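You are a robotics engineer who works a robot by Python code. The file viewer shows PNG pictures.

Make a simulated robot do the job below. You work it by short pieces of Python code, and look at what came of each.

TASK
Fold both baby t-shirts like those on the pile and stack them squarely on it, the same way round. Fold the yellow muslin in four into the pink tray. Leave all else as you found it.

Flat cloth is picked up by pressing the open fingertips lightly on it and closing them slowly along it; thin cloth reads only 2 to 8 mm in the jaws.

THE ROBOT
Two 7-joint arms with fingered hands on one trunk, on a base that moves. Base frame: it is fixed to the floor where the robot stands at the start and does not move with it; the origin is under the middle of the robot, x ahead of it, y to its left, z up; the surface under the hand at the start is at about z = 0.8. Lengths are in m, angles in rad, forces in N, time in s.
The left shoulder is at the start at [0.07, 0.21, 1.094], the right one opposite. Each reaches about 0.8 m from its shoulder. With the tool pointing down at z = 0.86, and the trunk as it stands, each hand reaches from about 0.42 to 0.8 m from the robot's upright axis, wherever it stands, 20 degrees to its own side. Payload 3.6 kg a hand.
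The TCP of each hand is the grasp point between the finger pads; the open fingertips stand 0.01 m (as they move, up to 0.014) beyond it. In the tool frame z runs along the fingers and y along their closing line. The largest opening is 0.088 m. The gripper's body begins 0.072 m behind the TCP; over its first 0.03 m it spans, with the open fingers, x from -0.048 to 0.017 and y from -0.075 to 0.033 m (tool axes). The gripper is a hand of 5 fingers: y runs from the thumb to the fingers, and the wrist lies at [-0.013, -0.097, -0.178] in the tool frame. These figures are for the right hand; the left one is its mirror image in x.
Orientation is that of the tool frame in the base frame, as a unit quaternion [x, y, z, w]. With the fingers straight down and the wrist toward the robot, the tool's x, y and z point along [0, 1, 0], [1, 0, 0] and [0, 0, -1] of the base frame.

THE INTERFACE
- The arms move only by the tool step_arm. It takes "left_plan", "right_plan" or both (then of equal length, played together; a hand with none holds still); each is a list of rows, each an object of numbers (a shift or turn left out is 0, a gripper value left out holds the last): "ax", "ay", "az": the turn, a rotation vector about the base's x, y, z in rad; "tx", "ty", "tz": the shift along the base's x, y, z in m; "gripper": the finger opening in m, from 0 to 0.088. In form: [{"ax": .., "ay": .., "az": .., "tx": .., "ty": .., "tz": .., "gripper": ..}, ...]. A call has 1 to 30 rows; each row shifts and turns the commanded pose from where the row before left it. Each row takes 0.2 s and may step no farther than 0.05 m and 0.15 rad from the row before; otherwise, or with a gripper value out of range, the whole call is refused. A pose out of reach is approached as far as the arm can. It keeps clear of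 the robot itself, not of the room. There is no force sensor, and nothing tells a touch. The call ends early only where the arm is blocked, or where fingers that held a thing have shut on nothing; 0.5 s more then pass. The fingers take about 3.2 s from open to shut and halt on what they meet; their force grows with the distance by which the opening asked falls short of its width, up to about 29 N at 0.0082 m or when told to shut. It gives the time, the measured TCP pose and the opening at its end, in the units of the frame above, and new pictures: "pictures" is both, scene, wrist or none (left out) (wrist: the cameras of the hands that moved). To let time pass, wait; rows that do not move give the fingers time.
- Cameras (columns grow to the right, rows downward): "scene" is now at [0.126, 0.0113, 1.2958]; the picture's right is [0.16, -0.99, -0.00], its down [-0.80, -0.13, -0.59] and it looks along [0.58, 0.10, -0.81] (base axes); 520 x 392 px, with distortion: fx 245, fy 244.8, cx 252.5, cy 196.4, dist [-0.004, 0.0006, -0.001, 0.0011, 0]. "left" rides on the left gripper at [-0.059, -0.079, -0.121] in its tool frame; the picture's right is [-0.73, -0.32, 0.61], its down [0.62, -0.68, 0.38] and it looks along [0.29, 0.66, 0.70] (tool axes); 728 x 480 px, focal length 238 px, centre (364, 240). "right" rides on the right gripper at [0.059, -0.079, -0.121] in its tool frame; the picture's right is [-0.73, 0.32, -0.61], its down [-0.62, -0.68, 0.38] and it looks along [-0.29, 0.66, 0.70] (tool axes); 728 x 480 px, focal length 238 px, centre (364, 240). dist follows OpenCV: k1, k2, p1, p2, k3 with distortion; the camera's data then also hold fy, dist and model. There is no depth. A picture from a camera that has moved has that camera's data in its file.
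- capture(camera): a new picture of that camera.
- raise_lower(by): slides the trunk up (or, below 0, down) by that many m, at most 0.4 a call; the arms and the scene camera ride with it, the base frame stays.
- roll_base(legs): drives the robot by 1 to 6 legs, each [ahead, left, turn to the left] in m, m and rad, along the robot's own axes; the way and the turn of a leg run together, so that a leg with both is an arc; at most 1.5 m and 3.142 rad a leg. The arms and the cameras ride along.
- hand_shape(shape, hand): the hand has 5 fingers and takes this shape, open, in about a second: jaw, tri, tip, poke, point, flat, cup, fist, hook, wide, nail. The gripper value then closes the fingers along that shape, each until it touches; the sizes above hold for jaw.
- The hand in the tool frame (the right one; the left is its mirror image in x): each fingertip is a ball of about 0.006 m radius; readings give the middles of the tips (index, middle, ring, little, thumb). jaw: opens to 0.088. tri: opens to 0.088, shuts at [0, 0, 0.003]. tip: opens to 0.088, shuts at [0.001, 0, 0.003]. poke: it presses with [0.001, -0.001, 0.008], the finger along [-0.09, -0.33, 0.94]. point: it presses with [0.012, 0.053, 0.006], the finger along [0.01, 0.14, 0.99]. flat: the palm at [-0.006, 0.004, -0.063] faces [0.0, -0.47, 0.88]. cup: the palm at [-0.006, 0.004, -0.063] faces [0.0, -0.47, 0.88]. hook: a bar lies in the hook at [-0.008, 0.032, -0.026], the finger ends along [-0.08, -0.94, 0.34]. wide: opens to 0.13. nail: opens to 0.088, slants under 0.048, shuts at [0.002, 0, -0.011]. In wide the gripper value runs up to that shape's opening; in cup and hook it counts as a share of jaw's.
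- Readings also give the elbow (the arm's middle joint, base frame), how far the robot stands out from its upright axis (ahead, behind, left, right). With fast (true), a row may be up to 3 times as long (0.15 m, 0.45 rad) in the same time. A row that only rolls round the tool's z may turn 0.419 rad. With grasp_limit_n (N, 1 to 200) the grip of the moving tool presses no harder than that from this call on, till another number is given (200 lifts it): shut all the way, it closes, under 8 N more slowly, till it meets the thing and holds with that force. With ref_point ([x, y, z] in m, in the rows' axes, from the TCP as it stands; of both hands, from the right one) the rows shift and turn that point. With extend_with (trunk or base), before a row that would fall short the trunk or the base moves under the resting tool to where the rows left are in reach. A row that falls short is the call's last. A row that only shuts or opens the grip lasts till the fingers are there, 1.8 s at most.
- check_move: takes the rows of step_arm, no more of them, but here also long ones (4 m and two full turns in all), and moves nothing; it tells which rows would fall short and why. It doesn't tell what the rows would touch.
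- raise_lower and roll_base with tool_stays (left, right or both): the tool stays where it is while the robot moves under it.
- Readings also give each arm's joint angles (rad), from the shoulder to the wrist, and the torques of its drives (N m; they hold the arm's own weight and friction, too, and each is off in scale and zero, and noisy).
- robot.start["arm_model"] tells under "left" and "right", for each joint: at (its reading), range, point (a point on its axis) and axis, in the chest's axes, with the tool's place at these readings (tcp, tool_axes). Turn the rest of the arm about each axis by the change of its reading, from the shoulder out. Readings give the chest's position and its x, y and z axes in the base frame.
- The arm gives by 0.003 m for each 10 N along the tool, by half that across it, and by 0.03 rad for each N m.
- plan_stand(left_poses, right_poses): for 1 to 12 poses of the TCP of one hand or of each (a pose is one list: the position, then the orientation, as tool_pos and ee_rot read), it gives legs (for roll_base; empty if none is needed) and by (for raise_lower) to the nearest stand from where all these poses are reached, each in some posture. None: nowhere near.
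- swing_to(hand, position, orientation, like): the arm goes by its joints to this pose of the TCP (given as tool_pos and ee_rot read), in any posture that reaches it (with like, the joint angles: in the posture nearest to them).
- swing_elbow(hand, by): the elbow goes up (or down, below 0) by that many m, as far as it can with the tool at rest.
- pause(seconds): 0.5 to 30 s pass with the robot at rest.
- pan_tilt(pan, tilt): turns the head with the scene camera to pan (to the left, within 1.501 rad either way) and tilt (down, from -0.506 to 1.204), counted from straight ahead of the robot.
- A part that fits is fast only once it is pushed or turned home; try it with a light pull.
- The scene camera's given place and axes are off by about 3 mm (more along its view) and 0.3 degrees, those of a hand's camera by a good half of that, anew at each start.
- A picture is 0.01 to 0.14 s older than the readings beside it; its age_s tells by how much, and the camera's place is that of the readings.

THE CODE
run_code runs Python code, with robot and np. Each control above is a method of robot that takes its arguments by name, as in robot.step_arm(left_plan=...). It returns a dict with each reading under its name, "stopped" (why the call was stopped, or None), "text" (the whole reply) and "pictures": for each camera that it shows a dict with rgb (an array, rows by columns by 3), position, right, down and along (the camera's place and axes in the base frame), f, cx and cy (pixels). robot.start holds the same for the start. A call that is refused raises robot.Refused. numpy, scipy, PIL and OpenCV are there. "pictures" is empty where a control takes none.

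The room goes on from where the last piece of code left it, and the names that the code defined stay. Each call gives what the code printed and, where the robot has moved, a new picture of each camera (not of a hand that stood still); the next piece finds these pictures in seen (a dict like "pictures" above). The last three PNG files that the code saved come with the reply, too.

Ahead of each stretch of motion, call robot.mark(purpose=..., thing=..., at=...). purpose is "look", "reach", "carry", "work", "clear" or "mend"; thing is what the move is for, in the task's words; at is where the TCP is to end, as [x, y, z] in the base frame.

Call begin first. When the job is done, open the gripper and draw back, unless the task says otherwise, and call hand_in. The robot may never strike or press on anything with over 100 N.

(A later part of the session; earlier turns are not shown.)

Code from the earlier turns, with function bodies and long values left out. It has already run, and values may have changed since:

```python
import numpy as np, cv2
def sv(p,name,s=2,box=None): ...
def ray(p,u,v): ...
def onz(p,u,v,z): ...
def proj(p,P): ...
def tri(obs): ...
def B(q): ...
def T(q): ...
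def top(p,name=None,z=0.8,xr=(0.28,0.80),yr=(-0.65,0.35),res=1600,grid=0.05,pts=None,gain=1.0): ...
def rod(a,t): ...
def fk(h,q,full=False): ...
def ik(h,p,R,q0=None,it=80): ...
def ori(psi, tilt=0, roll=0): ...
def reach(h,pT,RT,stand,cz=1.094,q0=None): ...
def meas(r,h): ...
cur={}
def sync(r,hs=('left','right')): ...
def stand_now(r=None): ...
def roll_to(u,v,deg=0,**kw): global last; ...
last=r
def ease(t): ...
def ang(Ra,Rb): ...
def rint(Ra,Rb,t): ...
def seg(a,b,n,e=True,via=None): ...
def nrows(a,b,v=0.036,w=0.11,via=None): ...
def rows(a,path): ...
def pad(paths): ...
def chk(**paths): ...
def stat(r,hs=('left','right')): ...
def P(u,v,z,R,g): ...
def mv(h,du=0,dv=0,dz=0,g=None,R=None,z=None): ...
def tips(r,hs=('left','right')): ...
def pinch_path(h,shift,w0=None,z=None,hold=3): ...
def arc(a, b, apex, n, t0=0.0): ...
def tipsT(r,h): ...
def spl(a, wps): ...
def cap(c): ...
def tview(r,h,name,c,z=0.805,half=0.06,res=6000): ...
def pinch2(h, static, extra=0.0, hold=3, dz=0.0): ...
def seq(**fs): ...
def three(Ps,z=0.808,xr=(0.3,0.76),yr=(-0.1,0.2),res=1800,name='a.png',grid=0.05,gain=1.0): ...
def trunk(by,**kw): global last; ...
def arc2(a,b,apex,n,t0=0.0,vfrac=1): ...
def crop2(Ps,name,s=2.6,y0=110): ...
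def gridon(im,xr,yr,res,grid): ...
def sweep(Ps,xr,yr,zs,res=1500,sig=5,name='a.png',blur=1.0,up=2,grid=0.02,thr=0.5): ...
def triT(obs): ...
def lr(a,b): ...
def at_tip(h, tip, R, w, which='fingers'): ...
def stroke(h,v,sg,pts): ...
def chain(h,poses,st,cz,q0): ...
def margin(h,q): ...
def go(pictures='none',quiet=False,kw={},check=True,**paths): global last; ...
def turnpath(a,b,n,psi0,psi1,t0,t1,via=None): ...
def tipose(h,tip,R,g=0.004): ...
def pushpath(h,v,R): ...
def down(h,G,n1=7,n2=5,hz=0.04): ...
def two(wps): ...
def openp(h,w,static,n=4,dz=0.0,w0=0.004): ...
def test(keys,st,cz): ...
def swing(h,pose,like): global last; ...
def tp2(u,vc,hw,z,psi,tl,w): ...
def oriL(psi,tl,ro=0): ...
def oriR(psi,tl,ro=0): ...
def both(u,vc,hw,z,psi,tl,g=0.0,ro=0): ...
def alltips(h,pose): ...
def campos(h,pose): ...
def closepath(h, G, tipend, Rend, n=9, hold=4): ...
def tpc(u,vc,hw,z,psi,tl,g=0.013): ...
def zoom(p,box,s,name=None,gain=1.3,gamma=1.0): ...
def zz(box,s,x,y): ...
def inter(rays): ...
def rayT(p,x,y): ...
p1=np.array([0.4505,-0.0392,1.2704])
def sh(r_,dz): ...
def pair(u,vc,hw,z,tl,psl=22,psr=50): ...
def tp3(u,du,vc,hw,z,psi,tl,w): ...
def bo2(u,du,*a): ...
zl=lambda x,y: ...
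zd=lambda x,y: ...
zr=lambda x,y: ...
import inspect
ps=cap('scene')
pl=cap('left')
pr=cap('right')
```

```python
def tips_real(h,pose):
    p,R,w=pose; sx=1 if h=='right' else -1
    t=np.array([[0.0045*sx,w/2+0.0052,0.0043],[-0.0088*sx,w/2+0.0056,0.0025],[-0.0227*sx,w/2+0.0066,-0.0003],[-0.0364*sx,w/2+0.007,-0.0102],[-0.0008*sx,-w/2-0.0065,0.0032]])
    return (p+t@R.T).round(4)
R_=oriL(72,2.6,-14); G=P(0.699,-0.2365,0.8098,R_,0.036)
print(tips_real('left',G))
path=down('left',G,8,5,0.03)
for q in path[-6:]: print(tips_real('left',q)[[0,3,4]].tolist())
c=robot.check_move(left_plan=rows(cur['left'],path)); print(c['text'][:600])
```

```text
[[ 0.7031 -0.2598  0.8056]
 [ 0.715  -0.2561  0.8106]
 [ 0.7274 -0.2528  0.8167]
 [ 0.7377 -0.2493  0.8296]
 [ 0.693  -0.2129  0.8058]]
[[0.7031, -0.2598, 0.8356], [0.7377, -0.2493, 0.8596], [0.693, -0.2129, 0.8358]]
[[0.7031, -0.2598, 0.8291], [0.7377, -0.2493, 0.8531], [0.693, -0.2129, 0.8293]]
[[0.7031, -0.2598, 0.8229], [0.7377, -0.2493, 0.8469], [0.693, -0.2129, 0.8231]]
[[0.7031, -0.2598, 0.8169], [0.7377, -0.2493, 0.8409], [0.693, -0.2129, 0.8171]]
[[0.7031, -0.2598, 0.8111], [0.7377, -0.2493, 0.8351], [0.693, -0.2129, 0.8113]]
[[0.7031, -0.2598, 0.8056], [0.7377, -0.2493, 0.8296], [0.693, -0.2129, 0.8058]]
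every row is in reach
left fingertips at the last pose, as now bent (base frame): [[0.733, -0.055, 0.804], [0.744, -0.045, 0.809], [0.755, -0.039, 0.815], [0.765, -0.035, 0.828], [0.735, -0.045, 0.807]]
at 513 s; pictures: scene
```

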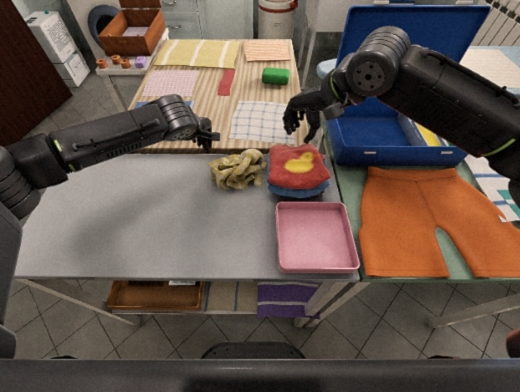

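```python
R_=oriL(78,2.6,-17); G=P(0.6975,-0.2365,0.8099,R_,0.036)
print(tips_real('left',G).tolist())
robot.mark(purpose='mend',thing='yellow muslin',at=B(G[0]).tolist())
r=go(left=down('left',G,8,5,0.03),pictures='wrist'); print(tipsT(r,'left').tolist(), r['left_joint angles'], r['left_joint torques'])
p1=r['pictures']
zoom(p1['left'],(280,150,620,420),3.5,'a.png',gain=1.4)
```

```text
[[0.6994, -0.26, 0.8055], [0.7113, -0.2577, 0.8112], [0.7237, -0.2557, 0.8179], [0.7336, -0.2534, 0.8314], [0.6941, -0.2123, 0.806]]
Traceback (most recent call last):
  File "code165", line 5, in <module>
    r=go(left=down('left',G,8,5,0.03),pictures='wrist'); print(tipsT(r,'left').tolist(), r['left_joint angles'], r['left_joint torques'])
  File "code49", line 9, in go
    assert kw.get('fast') or (m<=0.05 and a<=0.15),(h,m,a)
           ^^^^^^^^^^^^^^^^^^^^^^^^^^^^^^^^^^^^^^^
AssertionError: ('left', np.float64(0.010616082690284913), np.float64(0.1545279213521324))
at 513 s; pictures: none, as the robot has not moved
```

```python
r=go(left=down('left',G,9,5,0.03),pictures='wrist'); print(tipsT(r,'left').tolist(), r['left_joint angles'], r['left_joint torques'])
p1=r['pictures']
zoom(p1['left'],(280,150,620,420),3.5,'a.png',gain=1.4)
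```

```text
left p [ 0.6975 -0.2347  0.8108] err mm [-0.   1.8  0.9] ang 0.004 w 0.0359 tq [14.27, 0.6, 3.59, 0.93, 0.0, 0.08, 0.1]
[[0.6993, -0.2592, 0.8074], [0.7135, -0.2557, 0.8113], [0.7233, -0.2525, 0.8185], [0.7342, -0.2537, 0.8321], [0.6932, -0.2106, 0.8075]] [1.189, 0.436, -1.473, 0.946, 1.848, -0.7, -1.234] [14.27, 0.6, 3.59, 0.93, 0.0, 0.08, 0.1]
at 518 s; pictures: scene, left, a.png
```

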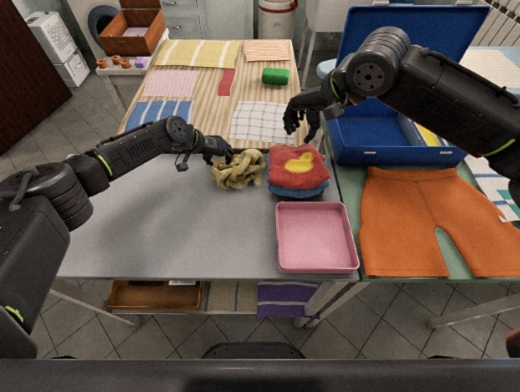

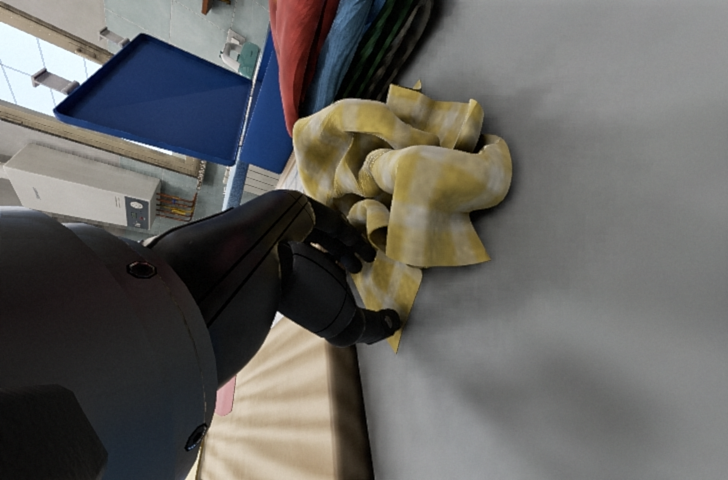

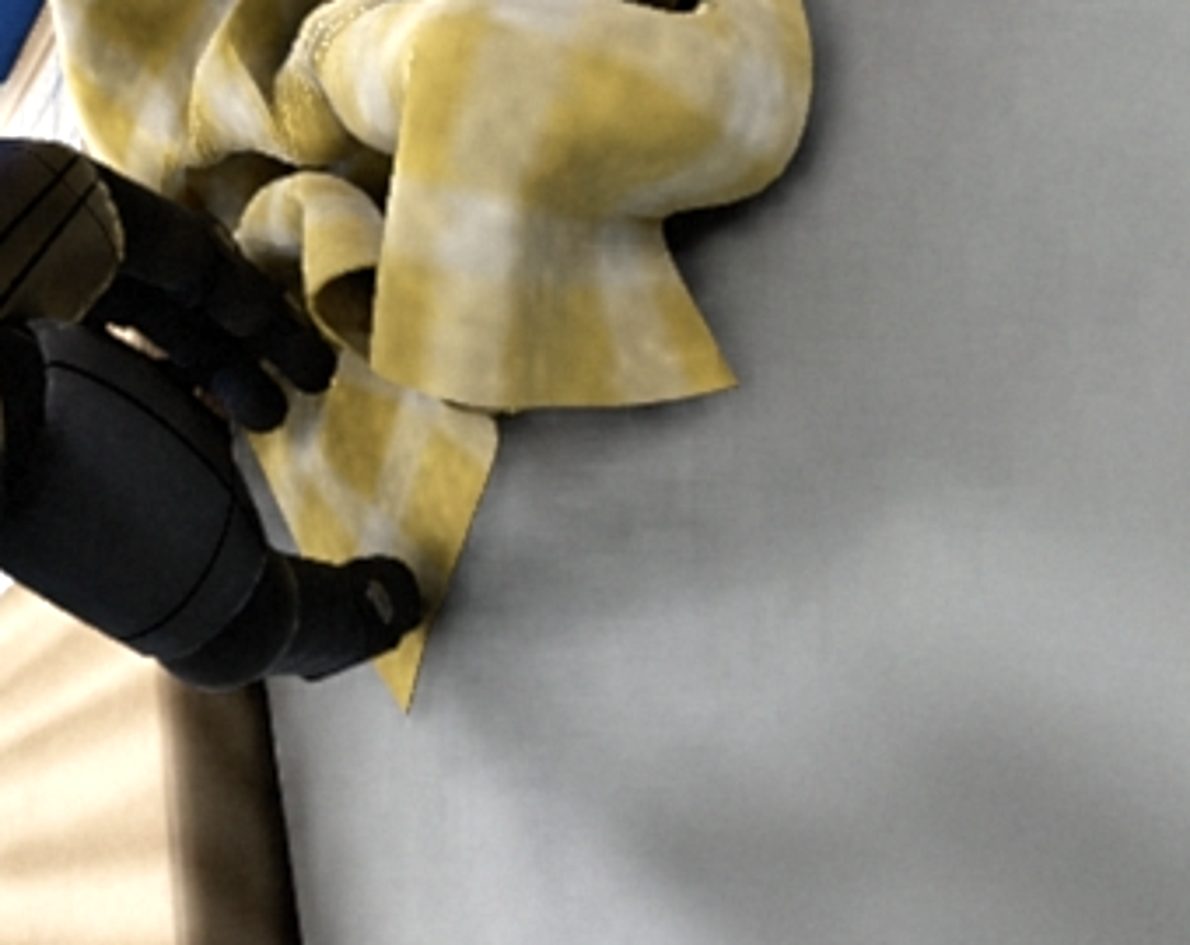

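```python
robot.mark(purpose='reach',thing='yellow muslin',at=B(cur['left'][0]+[0,0.018,0]).tolist())
pp=pinch2('left','thumb',extra=0.006,hold=4,dz=-0.0003)
print([ (np.round(q[0],4).tolist(),round(q[2],4)) for q in pp])
r=go(left=pp,pictures='wrist'); print(tipsT(r,'left').tolist(), r['left_joint torques'])
p1=r['pictures']
zoom(p1['left'],(280,150,620,420),3.5,'a.png',gain=1.4)
```

```text
[([0.697, -0.2343, 0.8099], 0.0309), ([0.6966, -0.2321, 0.8098], 0.0257), ([0.6961, -0.2299, 0.8098], 0.0206), ([0.6956, -0.2277, 0.8097], 0.0154), ([0.6952, -0.2255, 0.8097], 0.0), ([0.6947, -0.2233, 0.8096], 0.0), ([0.6942, -0.2211, 0.8096], 0.0), ([0.6938, -0.2189, 0.8096], 0.0), ([0.6938, -0.2189, 0.8096], 0.0), ([0.6938, -0.2189, 0.8096], 0.0), ([0.6938, -0.2189, 0.8096], 0.0)]
left p [ 0.6941 -0.2175  0.8102] err mm [0.4 1.4 0.6] ang 0.007 w 0.009 tq [13.99, 2.15, 3.94, 1.38, -0.07, 0.11, 0.03]
[[0.6917, -0.2257, 0.8069], [0.7047, -0.2227, 0.8107], [0.7167, -0.2175, 0.8163], [0.726, -0.2165, 0.8312], [0.6922, -0.215, 0.8107]] [13.99, 2.15, 3.94, 1.38, -0.07, 0.11, 0.03]
at 521 s; pictures: scene, left, a.png
```

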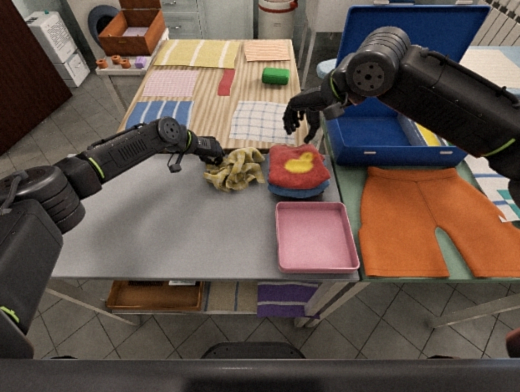

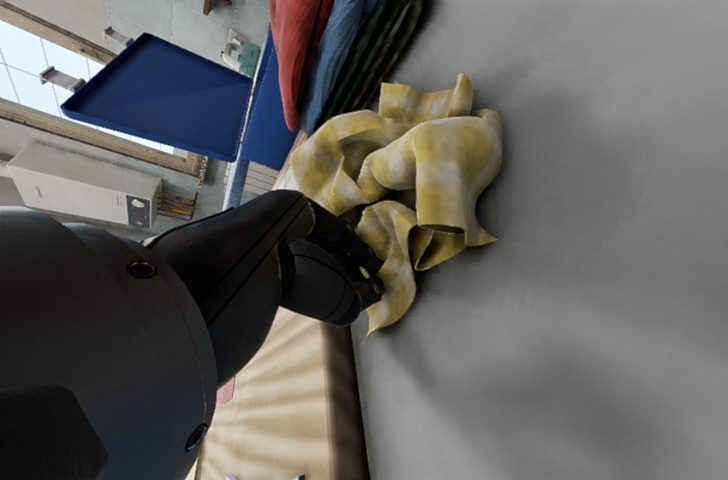

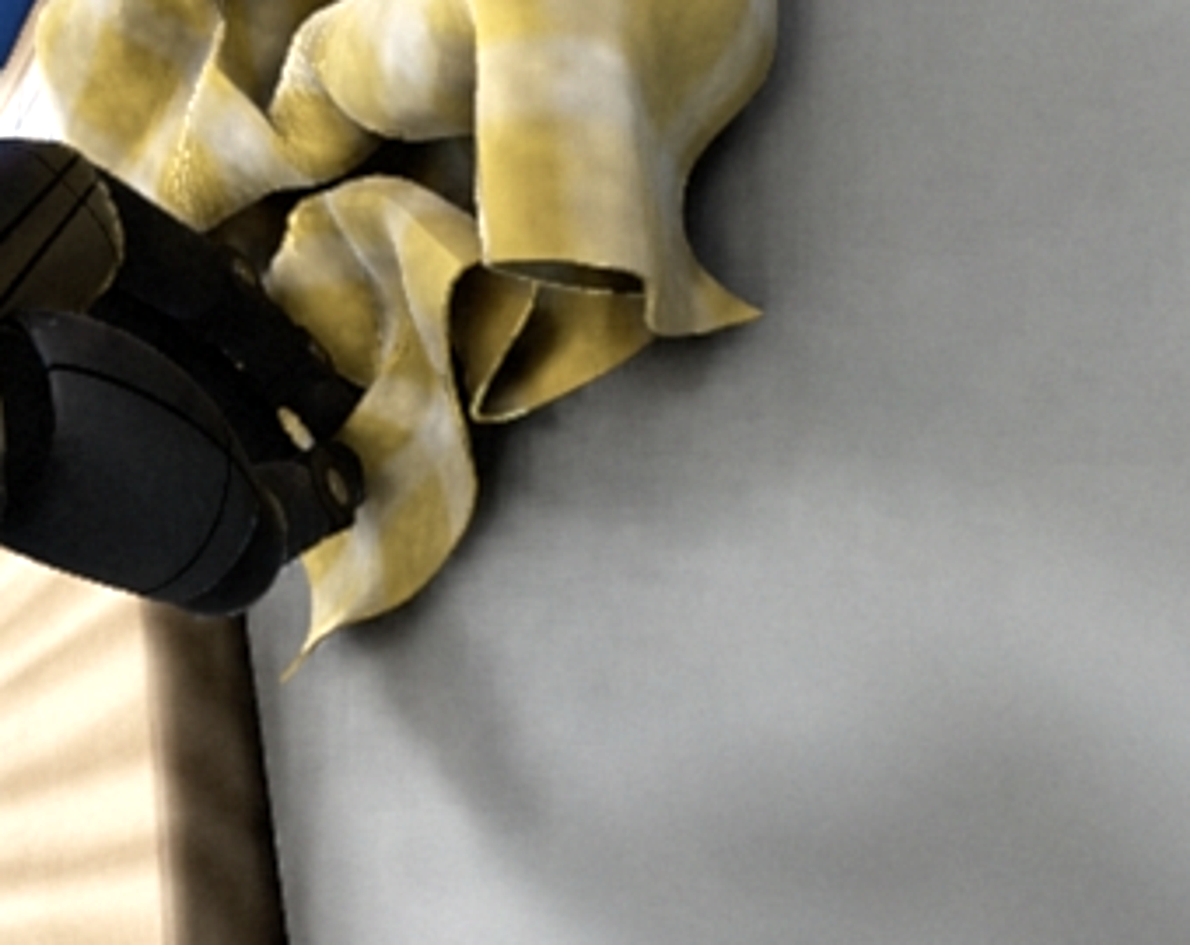

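```python
E=P(0.665,-0.185,0.875,oriL(50,3,-8),0.0)
robot.mark(purpose='carry',thing='yellow muslin',at=B(E[0]).tolist())
a=cur['left']
r=go(left=spl(a,[((a[0]+[-0.002,0.002,0.02],a[1],0.0),4),(E,7)]),pictures='wrist'); print(tipsT(r,'left').tolist(), r['left_joint torques'])
p1=r['pictures']
zoom(p1['left'],(280,150,620,420),3.5,'a.png',gain=1.4)
```

```text
left p [ 0.6653 -0.1831  0.8748] err mm [ 0.3  1.9 -0.2] ang 0.005 w 0.0033 tq [14.56, 0.81, 6.31, 0.6, 0.08, 0.37, 0.04]
[[0.6669, -0.1931, 0.8713], [0.6758, -0.1807, 0.8741], [0.6847, -0.17, 0.8784], [0.6933, -0.1639, 0.8901], [0.6639, -0.1805, 0.8735]] [14.56, 0.81, 6.31, 0.6, 0.08, 0.37, 0.04]
at 524 s; pictures: scene, left, a.png
```

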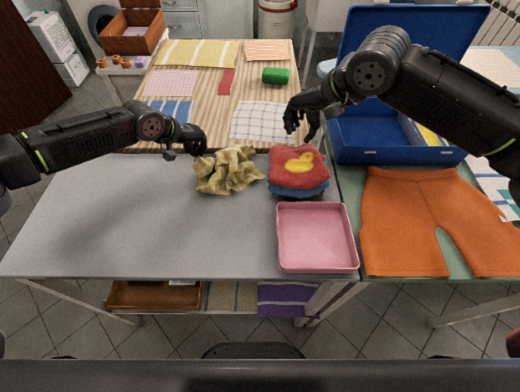

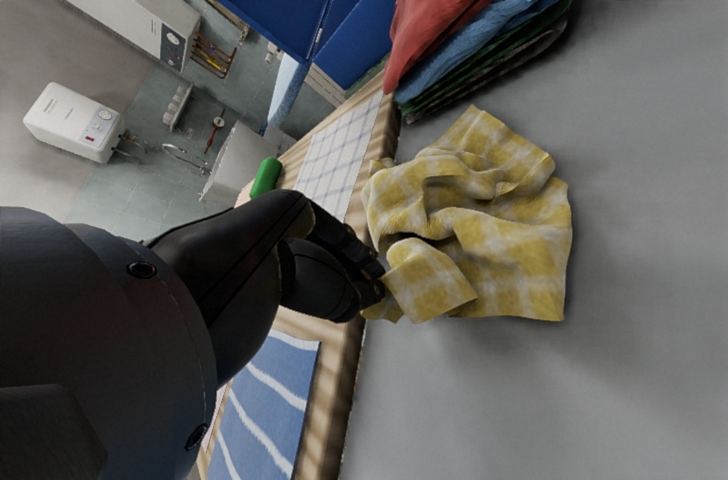

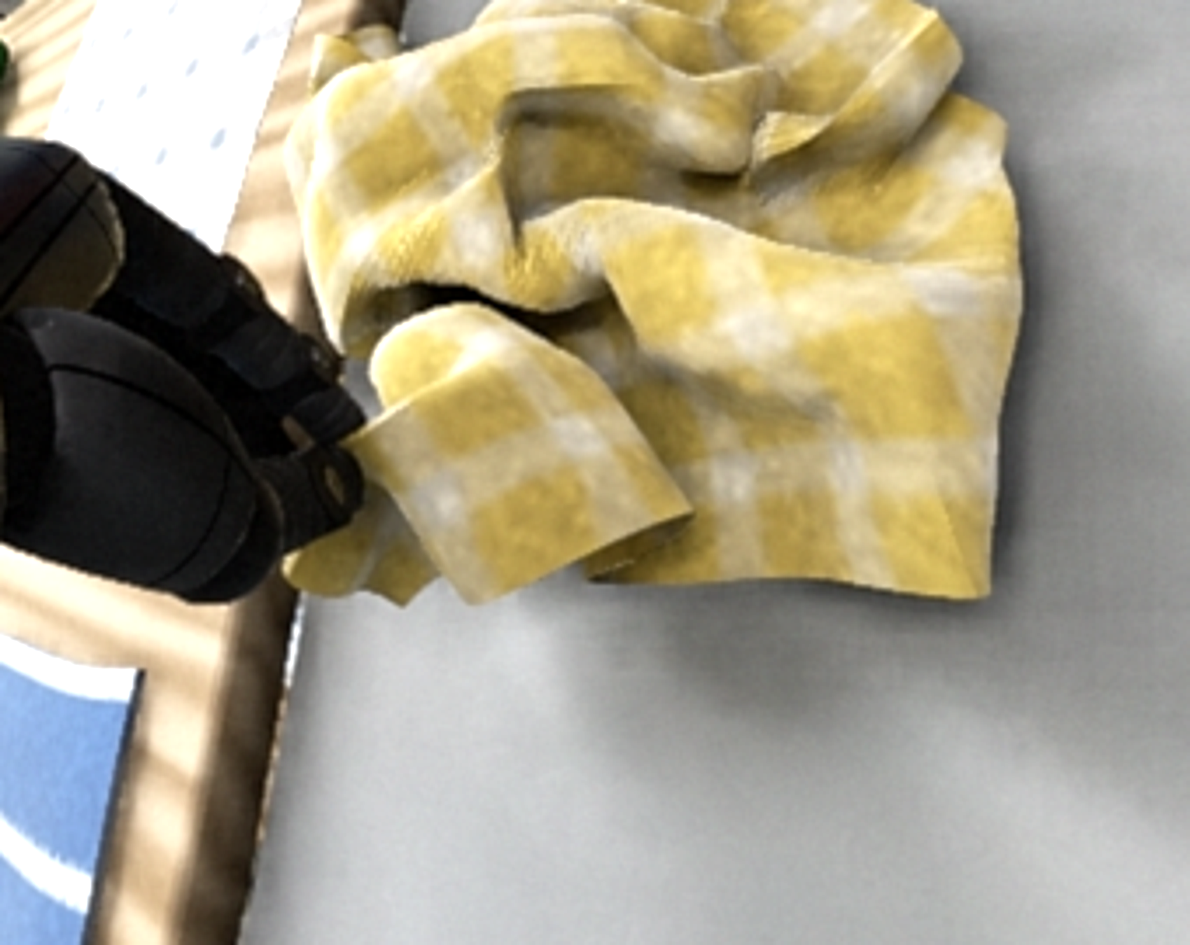

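```python
robot.mark(purpose='carry',thing='yellow muslin',at=B([0.605,0.17,0.875]).tolist())
r=roll_to(-0.025,0.015,0)
print(cur['left'][0],cur['left'][2],r['left_grip_width'],cur['right'][0])
ps=cap('scene'); pl=cap('left'); pr=cap('right')
three([ps,pl,pr],z=0.803,xr=(0.42,0.76),yr=(-0.30,0.22),res=1100,name='c.png',grid=0.05,gain=1.3)
```

```text
stand [-0.0267  0.0121  1.0313] None
[0.59961099 0.17514299 0.8745    ] 0.0 0.0015 [ 0.51646442 -0.08103654  1.02      ]
at 527 s; pictures: scene, right, left, c.png
```

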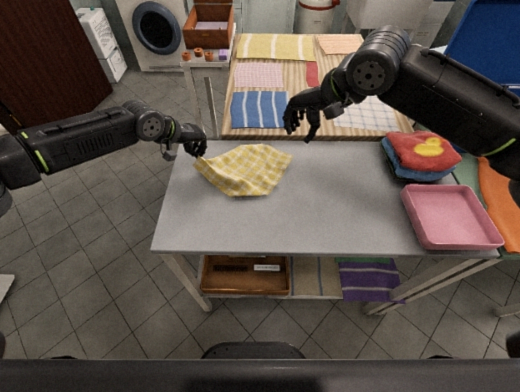

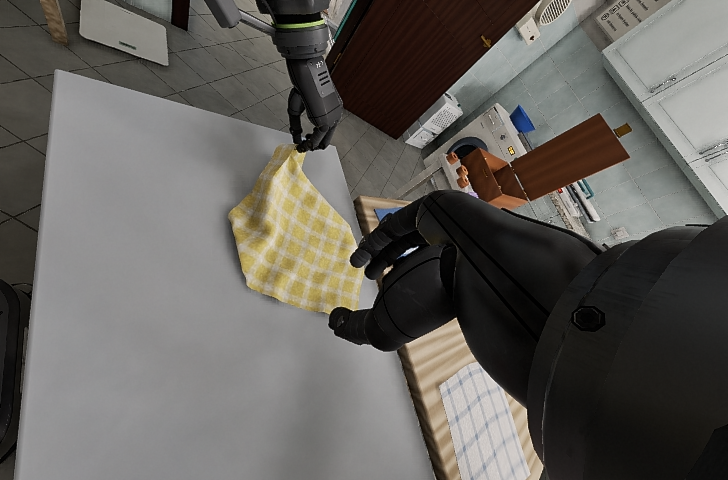

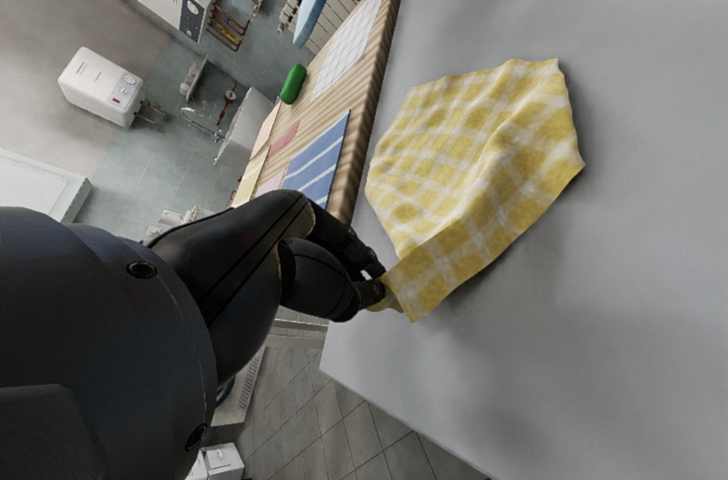

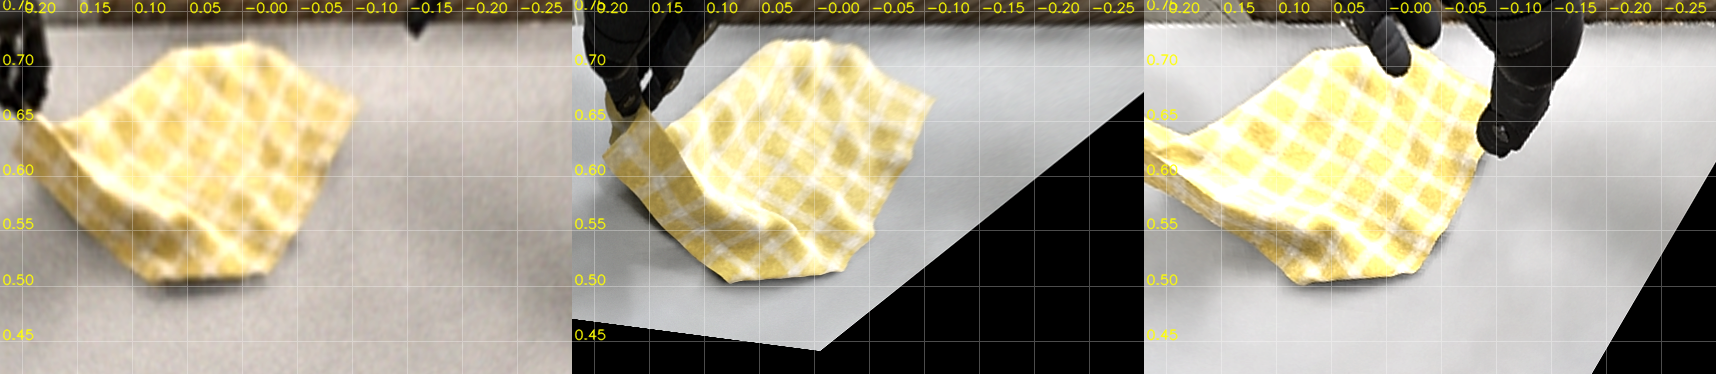

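```python
zoom(pl,(350,40,610,340),4,'a.png',gain=1.25)
zoom(pr,(210,130,390,330),6,'b.png',gain=1.05)
three([pl,pr],z=0.803,xr=(0.46,0.75),yr=(-0.14,0.22),res=2400,name='c.png',grid=0.05,gain=1.1)
```

```text
at 527 s; pictures: a.png, b.png, c.png
```

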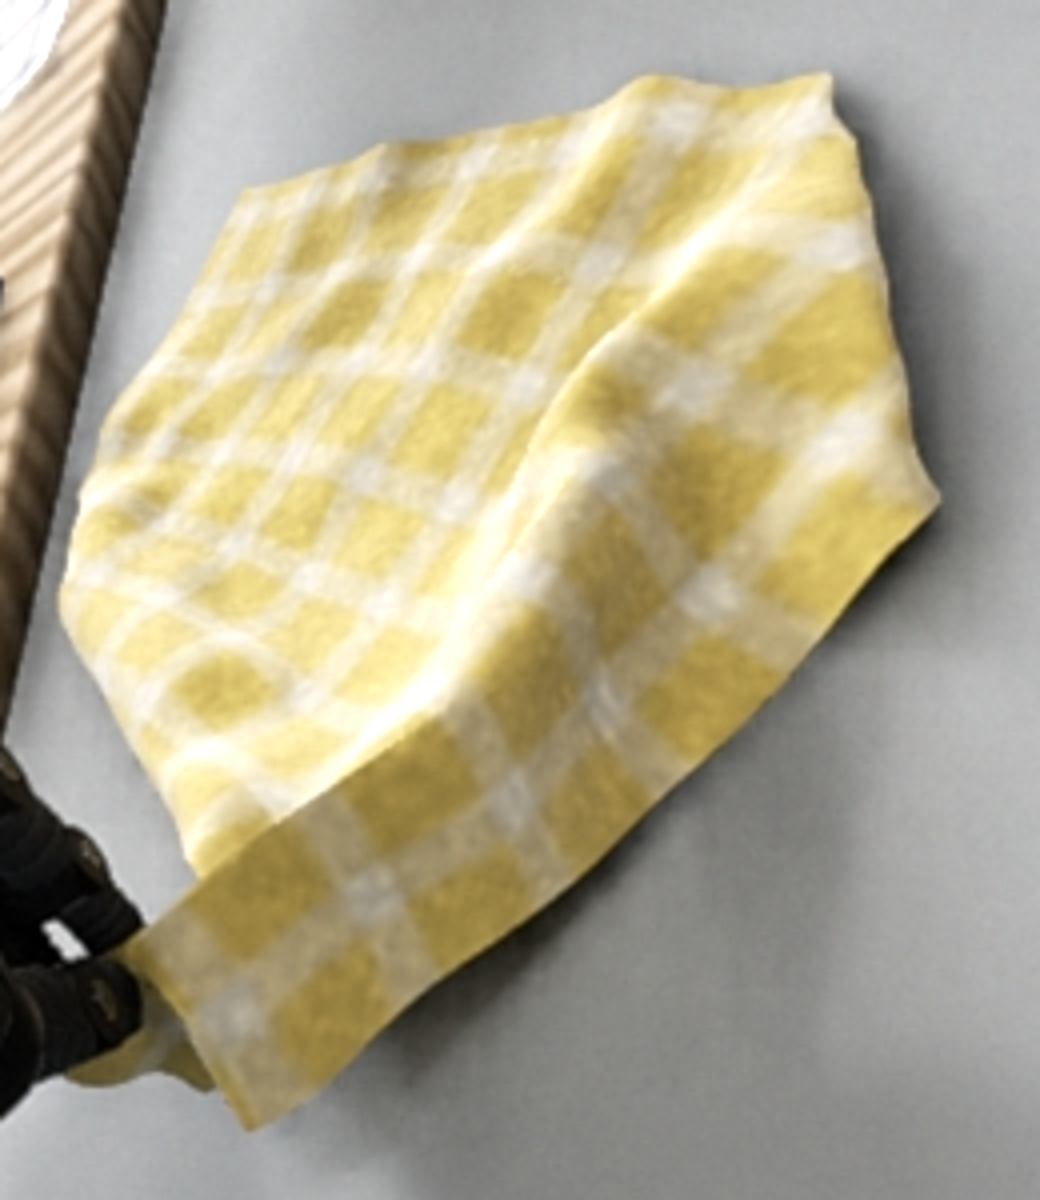

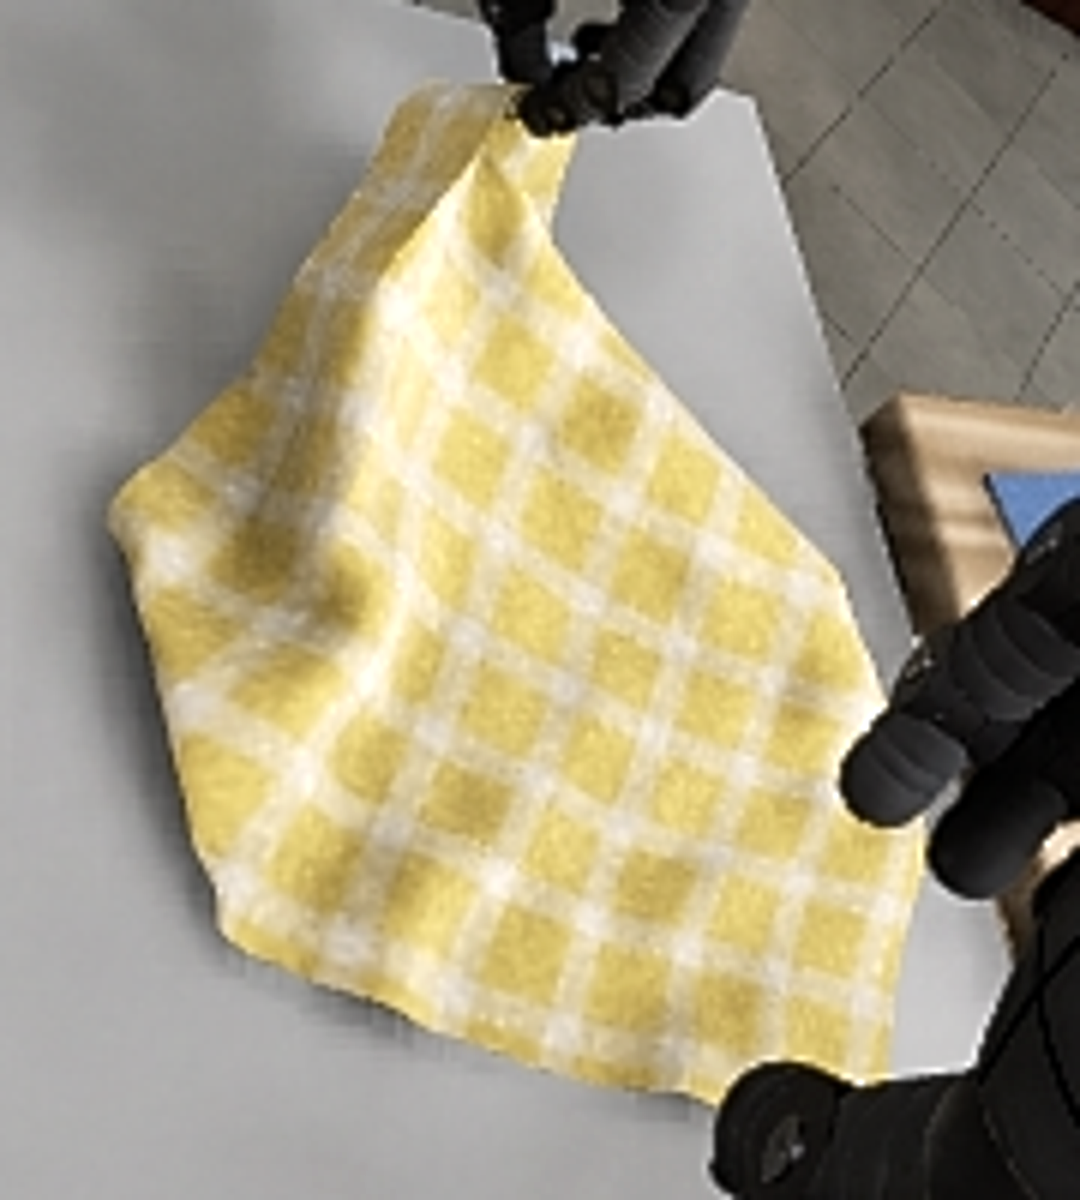

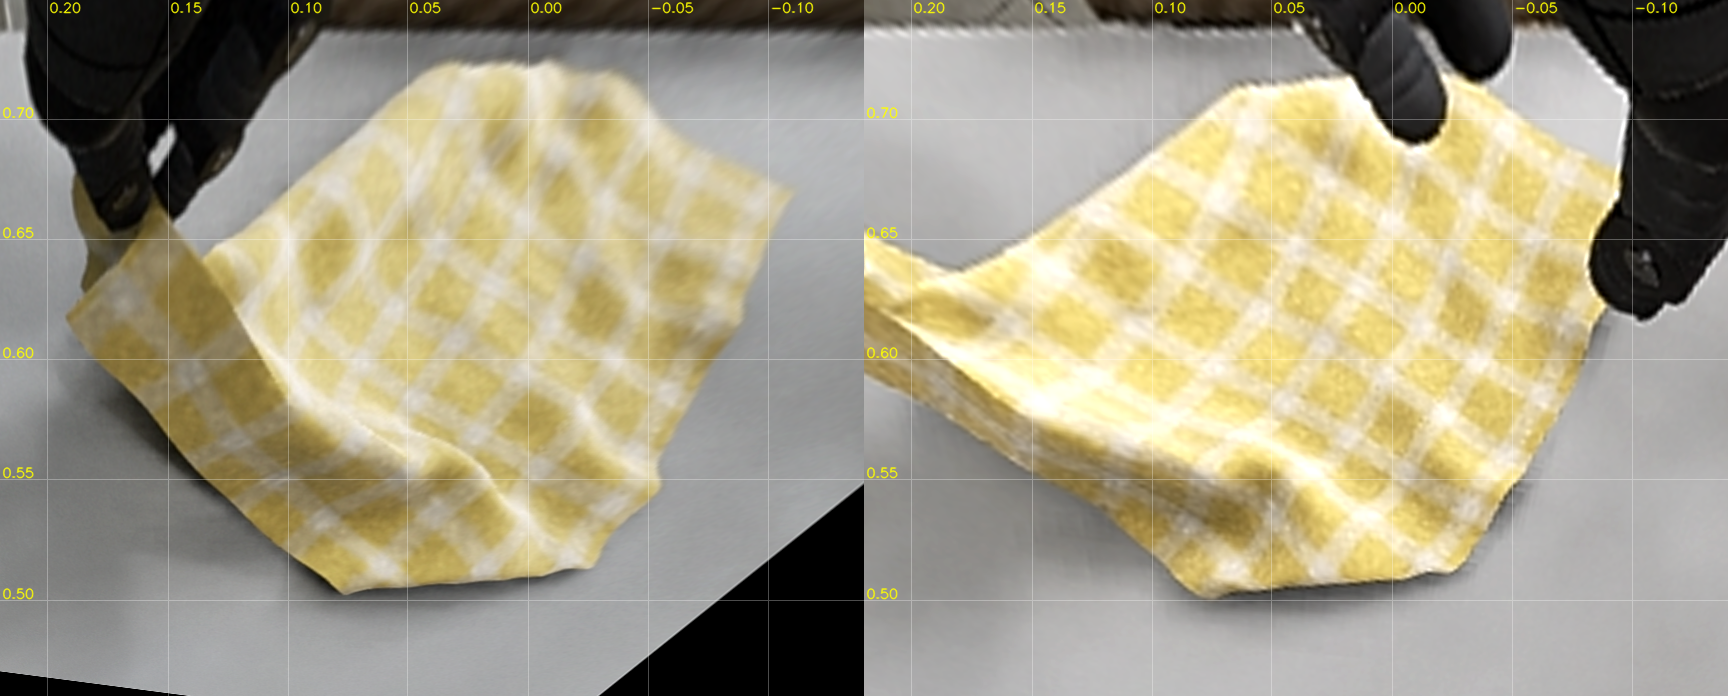

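```python
print(triT([(pl,350+940/4,40+497/4),(pr,210+110/6,130+510/6)]), triT([(pl,350+828/4,40+75/4),(pr,210+222/6,130+930/6)]))
R_=oriR(12,3,-3); G=P(0.518,0.027,0.8098,R_,0.030)
print(tips_real('right',G).tolist())
robot.mark(purpose='reach',thing='yellow muslin',at=B(G[0]).tolist())
r=go(right=down('right',G,9,4,0.03),pictures='wrist'); print(tipsT(r,'right').tolist(), r['right_joint angles'], r['right_joint torques'])
p1=r['pictures']
zoom(p1['right'],(108,150,448,420),3.5,'a.png',gain=1.1)
```

```text
(array([0.5017, 0.0773, 0.8043]), np.float64(0.4)) (array([ 0.5128, -0.0253,  0.8029]), np.float64(0.7))
[[0.5371, 0.0354, 0.8063], [0.5401, 0.0226, 0.8088], [0.5437, 0.0093, 0.8124], [0.5463, -0.0036, 0.823], [0.4974, 0.0216, 0.8055]]
right p [0.5174 0.0269 0.8109] err mm [-0.6 -0.1  1.1] ang 0.007 w 0.031 tq [12.37, -0.83, 5.23, 2.39, -0.14, 0.15, 0.03]
[[0.5368, 0.0355, 0.8074], [0.5399, 0.0226, 0.8099], [0.5436, 0.0093, 0.8134], [0.5463, -0.0036, 0.8239], [0.496, 0.0213, 0.8079]] [1.023, 0.342, -1.456, 1.628, 0.393, -1.257, 1.183] [12.37, -0.83, 5.23, 2.39, -0.14, 0.15, 0.03]
at 531 s; pictures: scene, right, a.png
```

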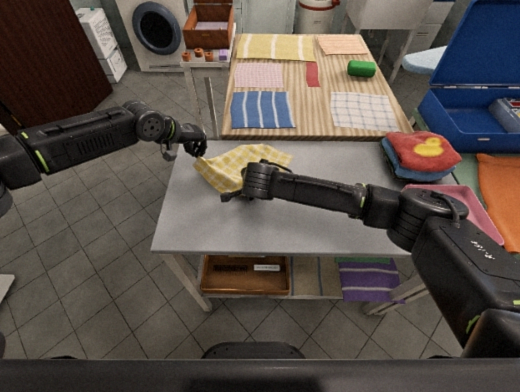

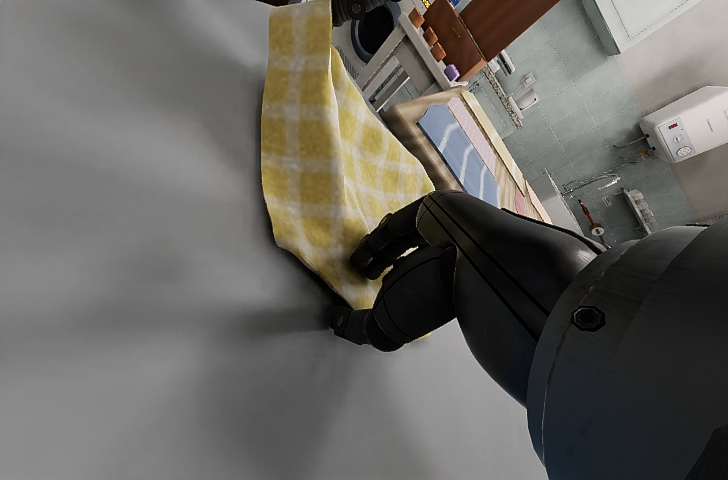

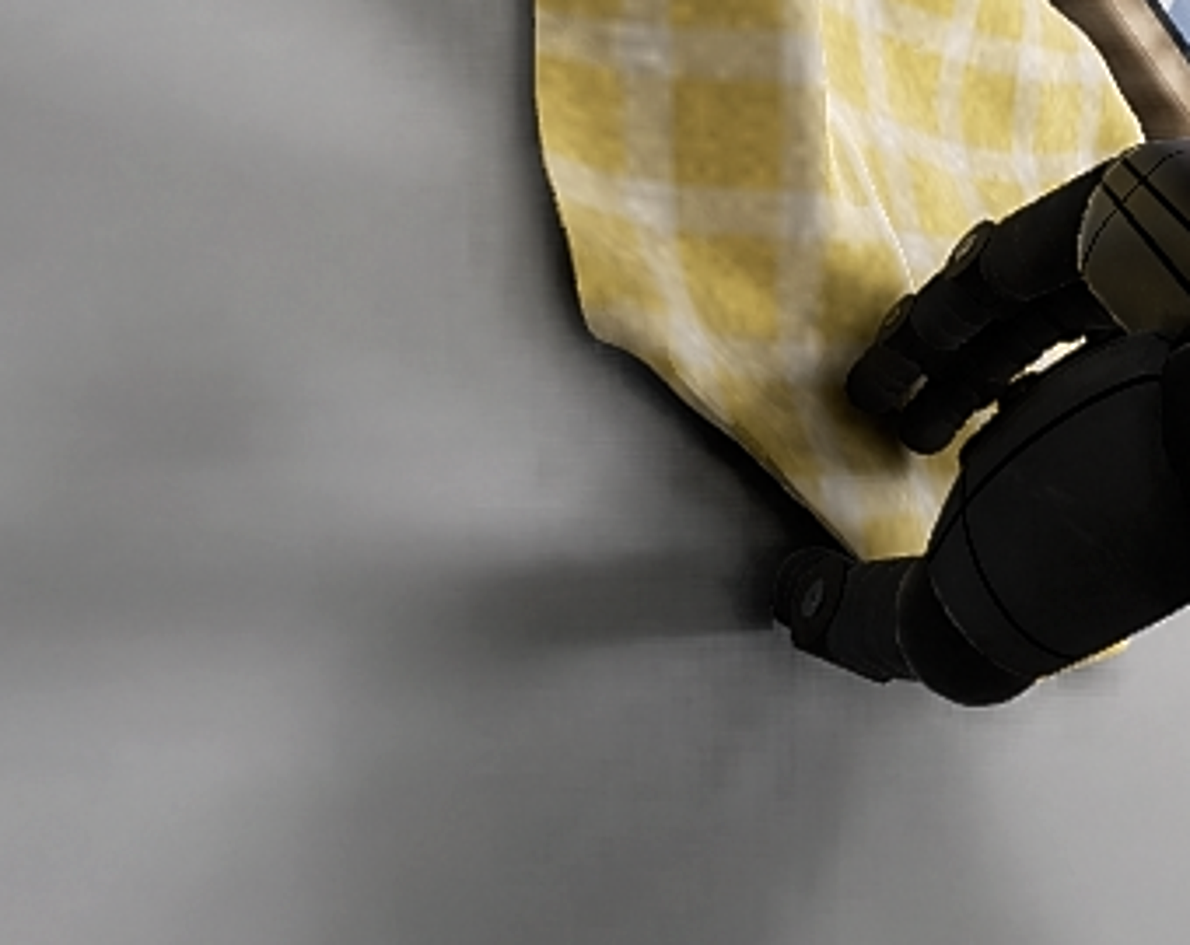

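```python
pp=pinch2('right','fingers',extra=-0.003,hold=4,dz=0.0005)
r=go(right=pp,pictures='wrist'); print(tipsT(r,'right').tolist(), r['right_joint torques'])
p1=r['pictures']
zoom(p1['right'],(108,150,448,420),3.5,'a.png',gain=1.1)
```

```text
right p [0.5283 0.0278 0.8104] err mm [ 0.5 -1.3  0.1] ang 0.008 w 0.0059 tq [12.83, -0.31, 5.45, 2.6, -0.15, -0.16, -0.02]
[[0.5357, 0.0337, 0.8077], [0.5396, 0.0205, 0.8082], [0.5366, 0.0056, 0.8112], [0.5401, -0.0066, 0.822], [0.5242, 0.0292, 0.8085]] [12.83, -0.31, 5.45, 2.6, -0.15, -0.16, -0.02]
at 534 s; pictures: scene, right, a.png
```

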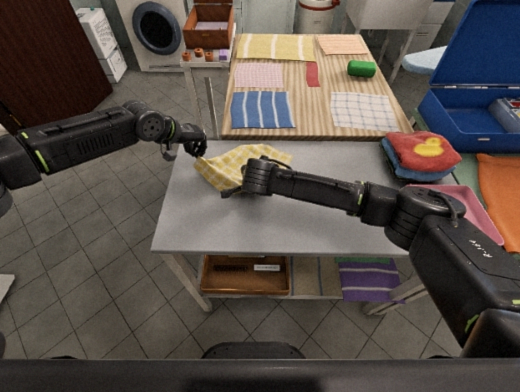

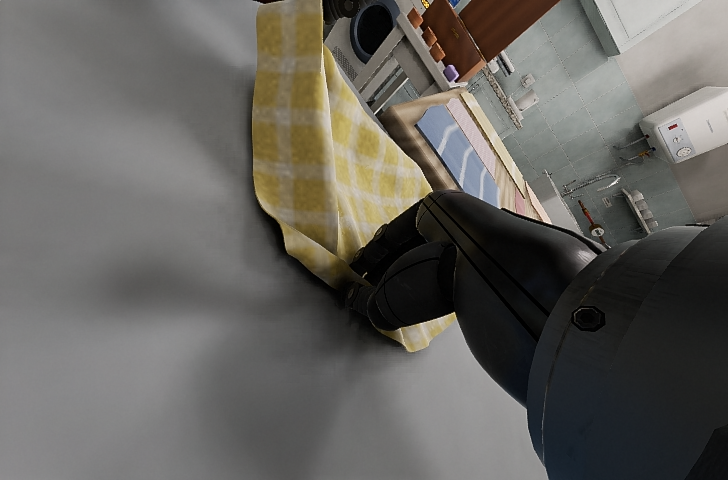

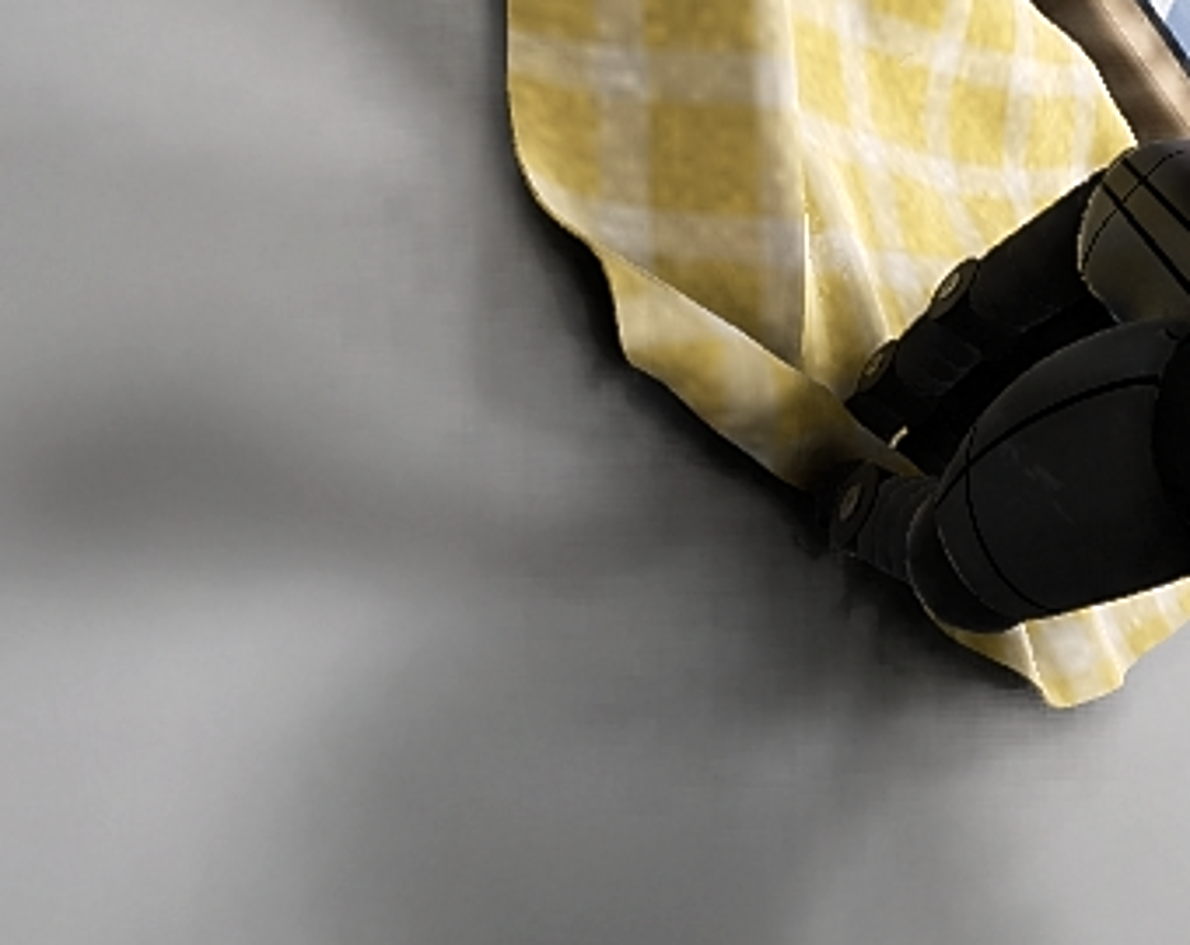

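```python
H_=both(0.61,0.04,0.09,1.08,38,15)
M_=(P(0.605,0.165,0.93,oriL(46,6,-5),0.0),P(0.56,0.0,0.90,oriR(22,6,-2),0.0))
robot.mark(purpose='work',thing='yellow muslin',at=B(H_[1][0]).tolist())
r=go(**two([(M_,7),(H_,10)]),pictures='both'); p1=r['pictures']
sv(p1['scene'],'a.png',3,(130,40,390,260))
```

```text
left p [0.6102 0.1292 1.0804] err mm [ 0.2 -0.8  0.4] ang 0.006 w 0.0015 tq [14.19, 0.13, 6.61, 0.12, -0.08, 0.5, 0.07]
right p [ 0.6098 -0.0508  1.0795] err mm [-0.2 -0.8 -0.5] ang 0.003 w 0.0062 tq [15.9, -1.08, 7.13, 1.68, -0.16, 0.59, 0.08]
at 539 s; pictures: scene, right, left, a.png
```

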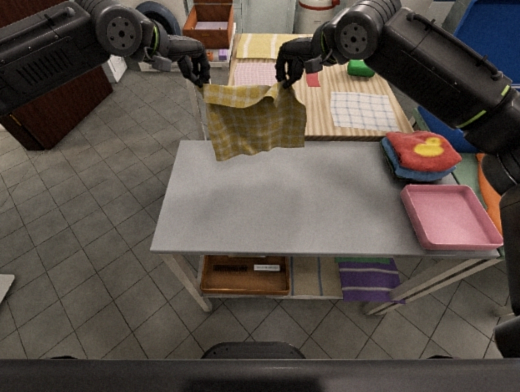

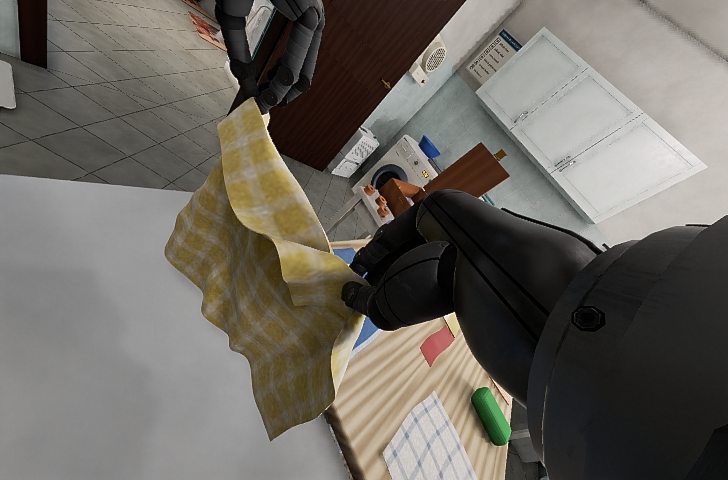

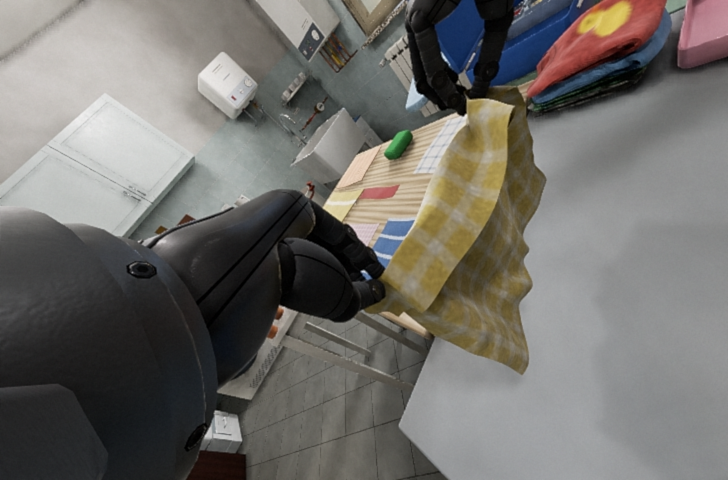

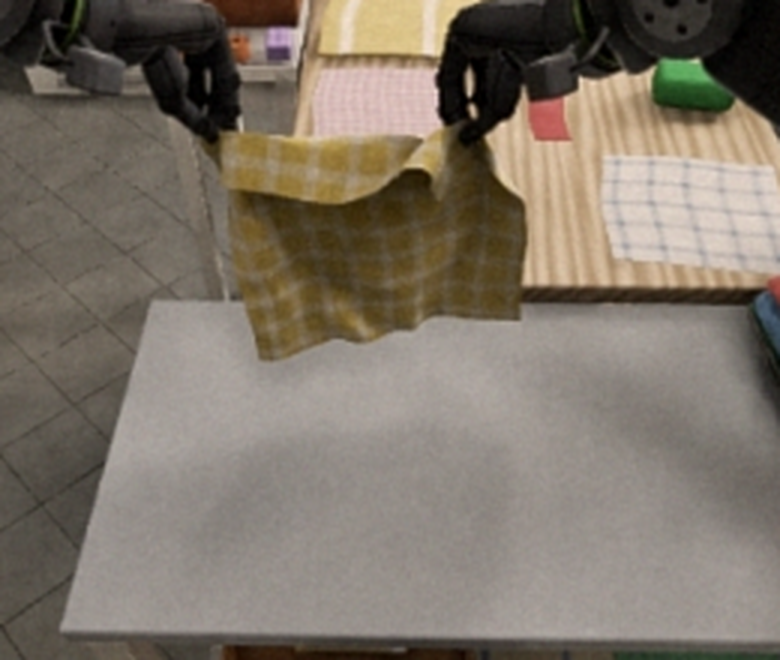

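```python
S,L,Rr=p1['scene'],p1['left'],p1['right']
print('D',triT([(S,130+262/3,40+360/3),(L,522,374),(Rr,165,255)]))
print('C',triT([(S,130+520/3,40+320/3),(Rr,271,441)]))
print('Ntip',triT([(S,130+435/3,40+198/3),(Rr,295,306)]))
zoom(L,(350,70,570,390),3.5,'a.png',gain=1.3); zoom(Rr,(150,70,400,450),3,'b.png',gain=1.3)
```

```text
D (array([0.5952, 0.1191, 0.848 ]), np.float64(3.7))
C (array([ 0.6196, -0.1252,  0.8857]), np.float64(3.6))
Ntip (array([ 0.6103, -0.0347,  1.0183]), np.float64(4.6))
at 539 s; pictures: a.png, b.png
```

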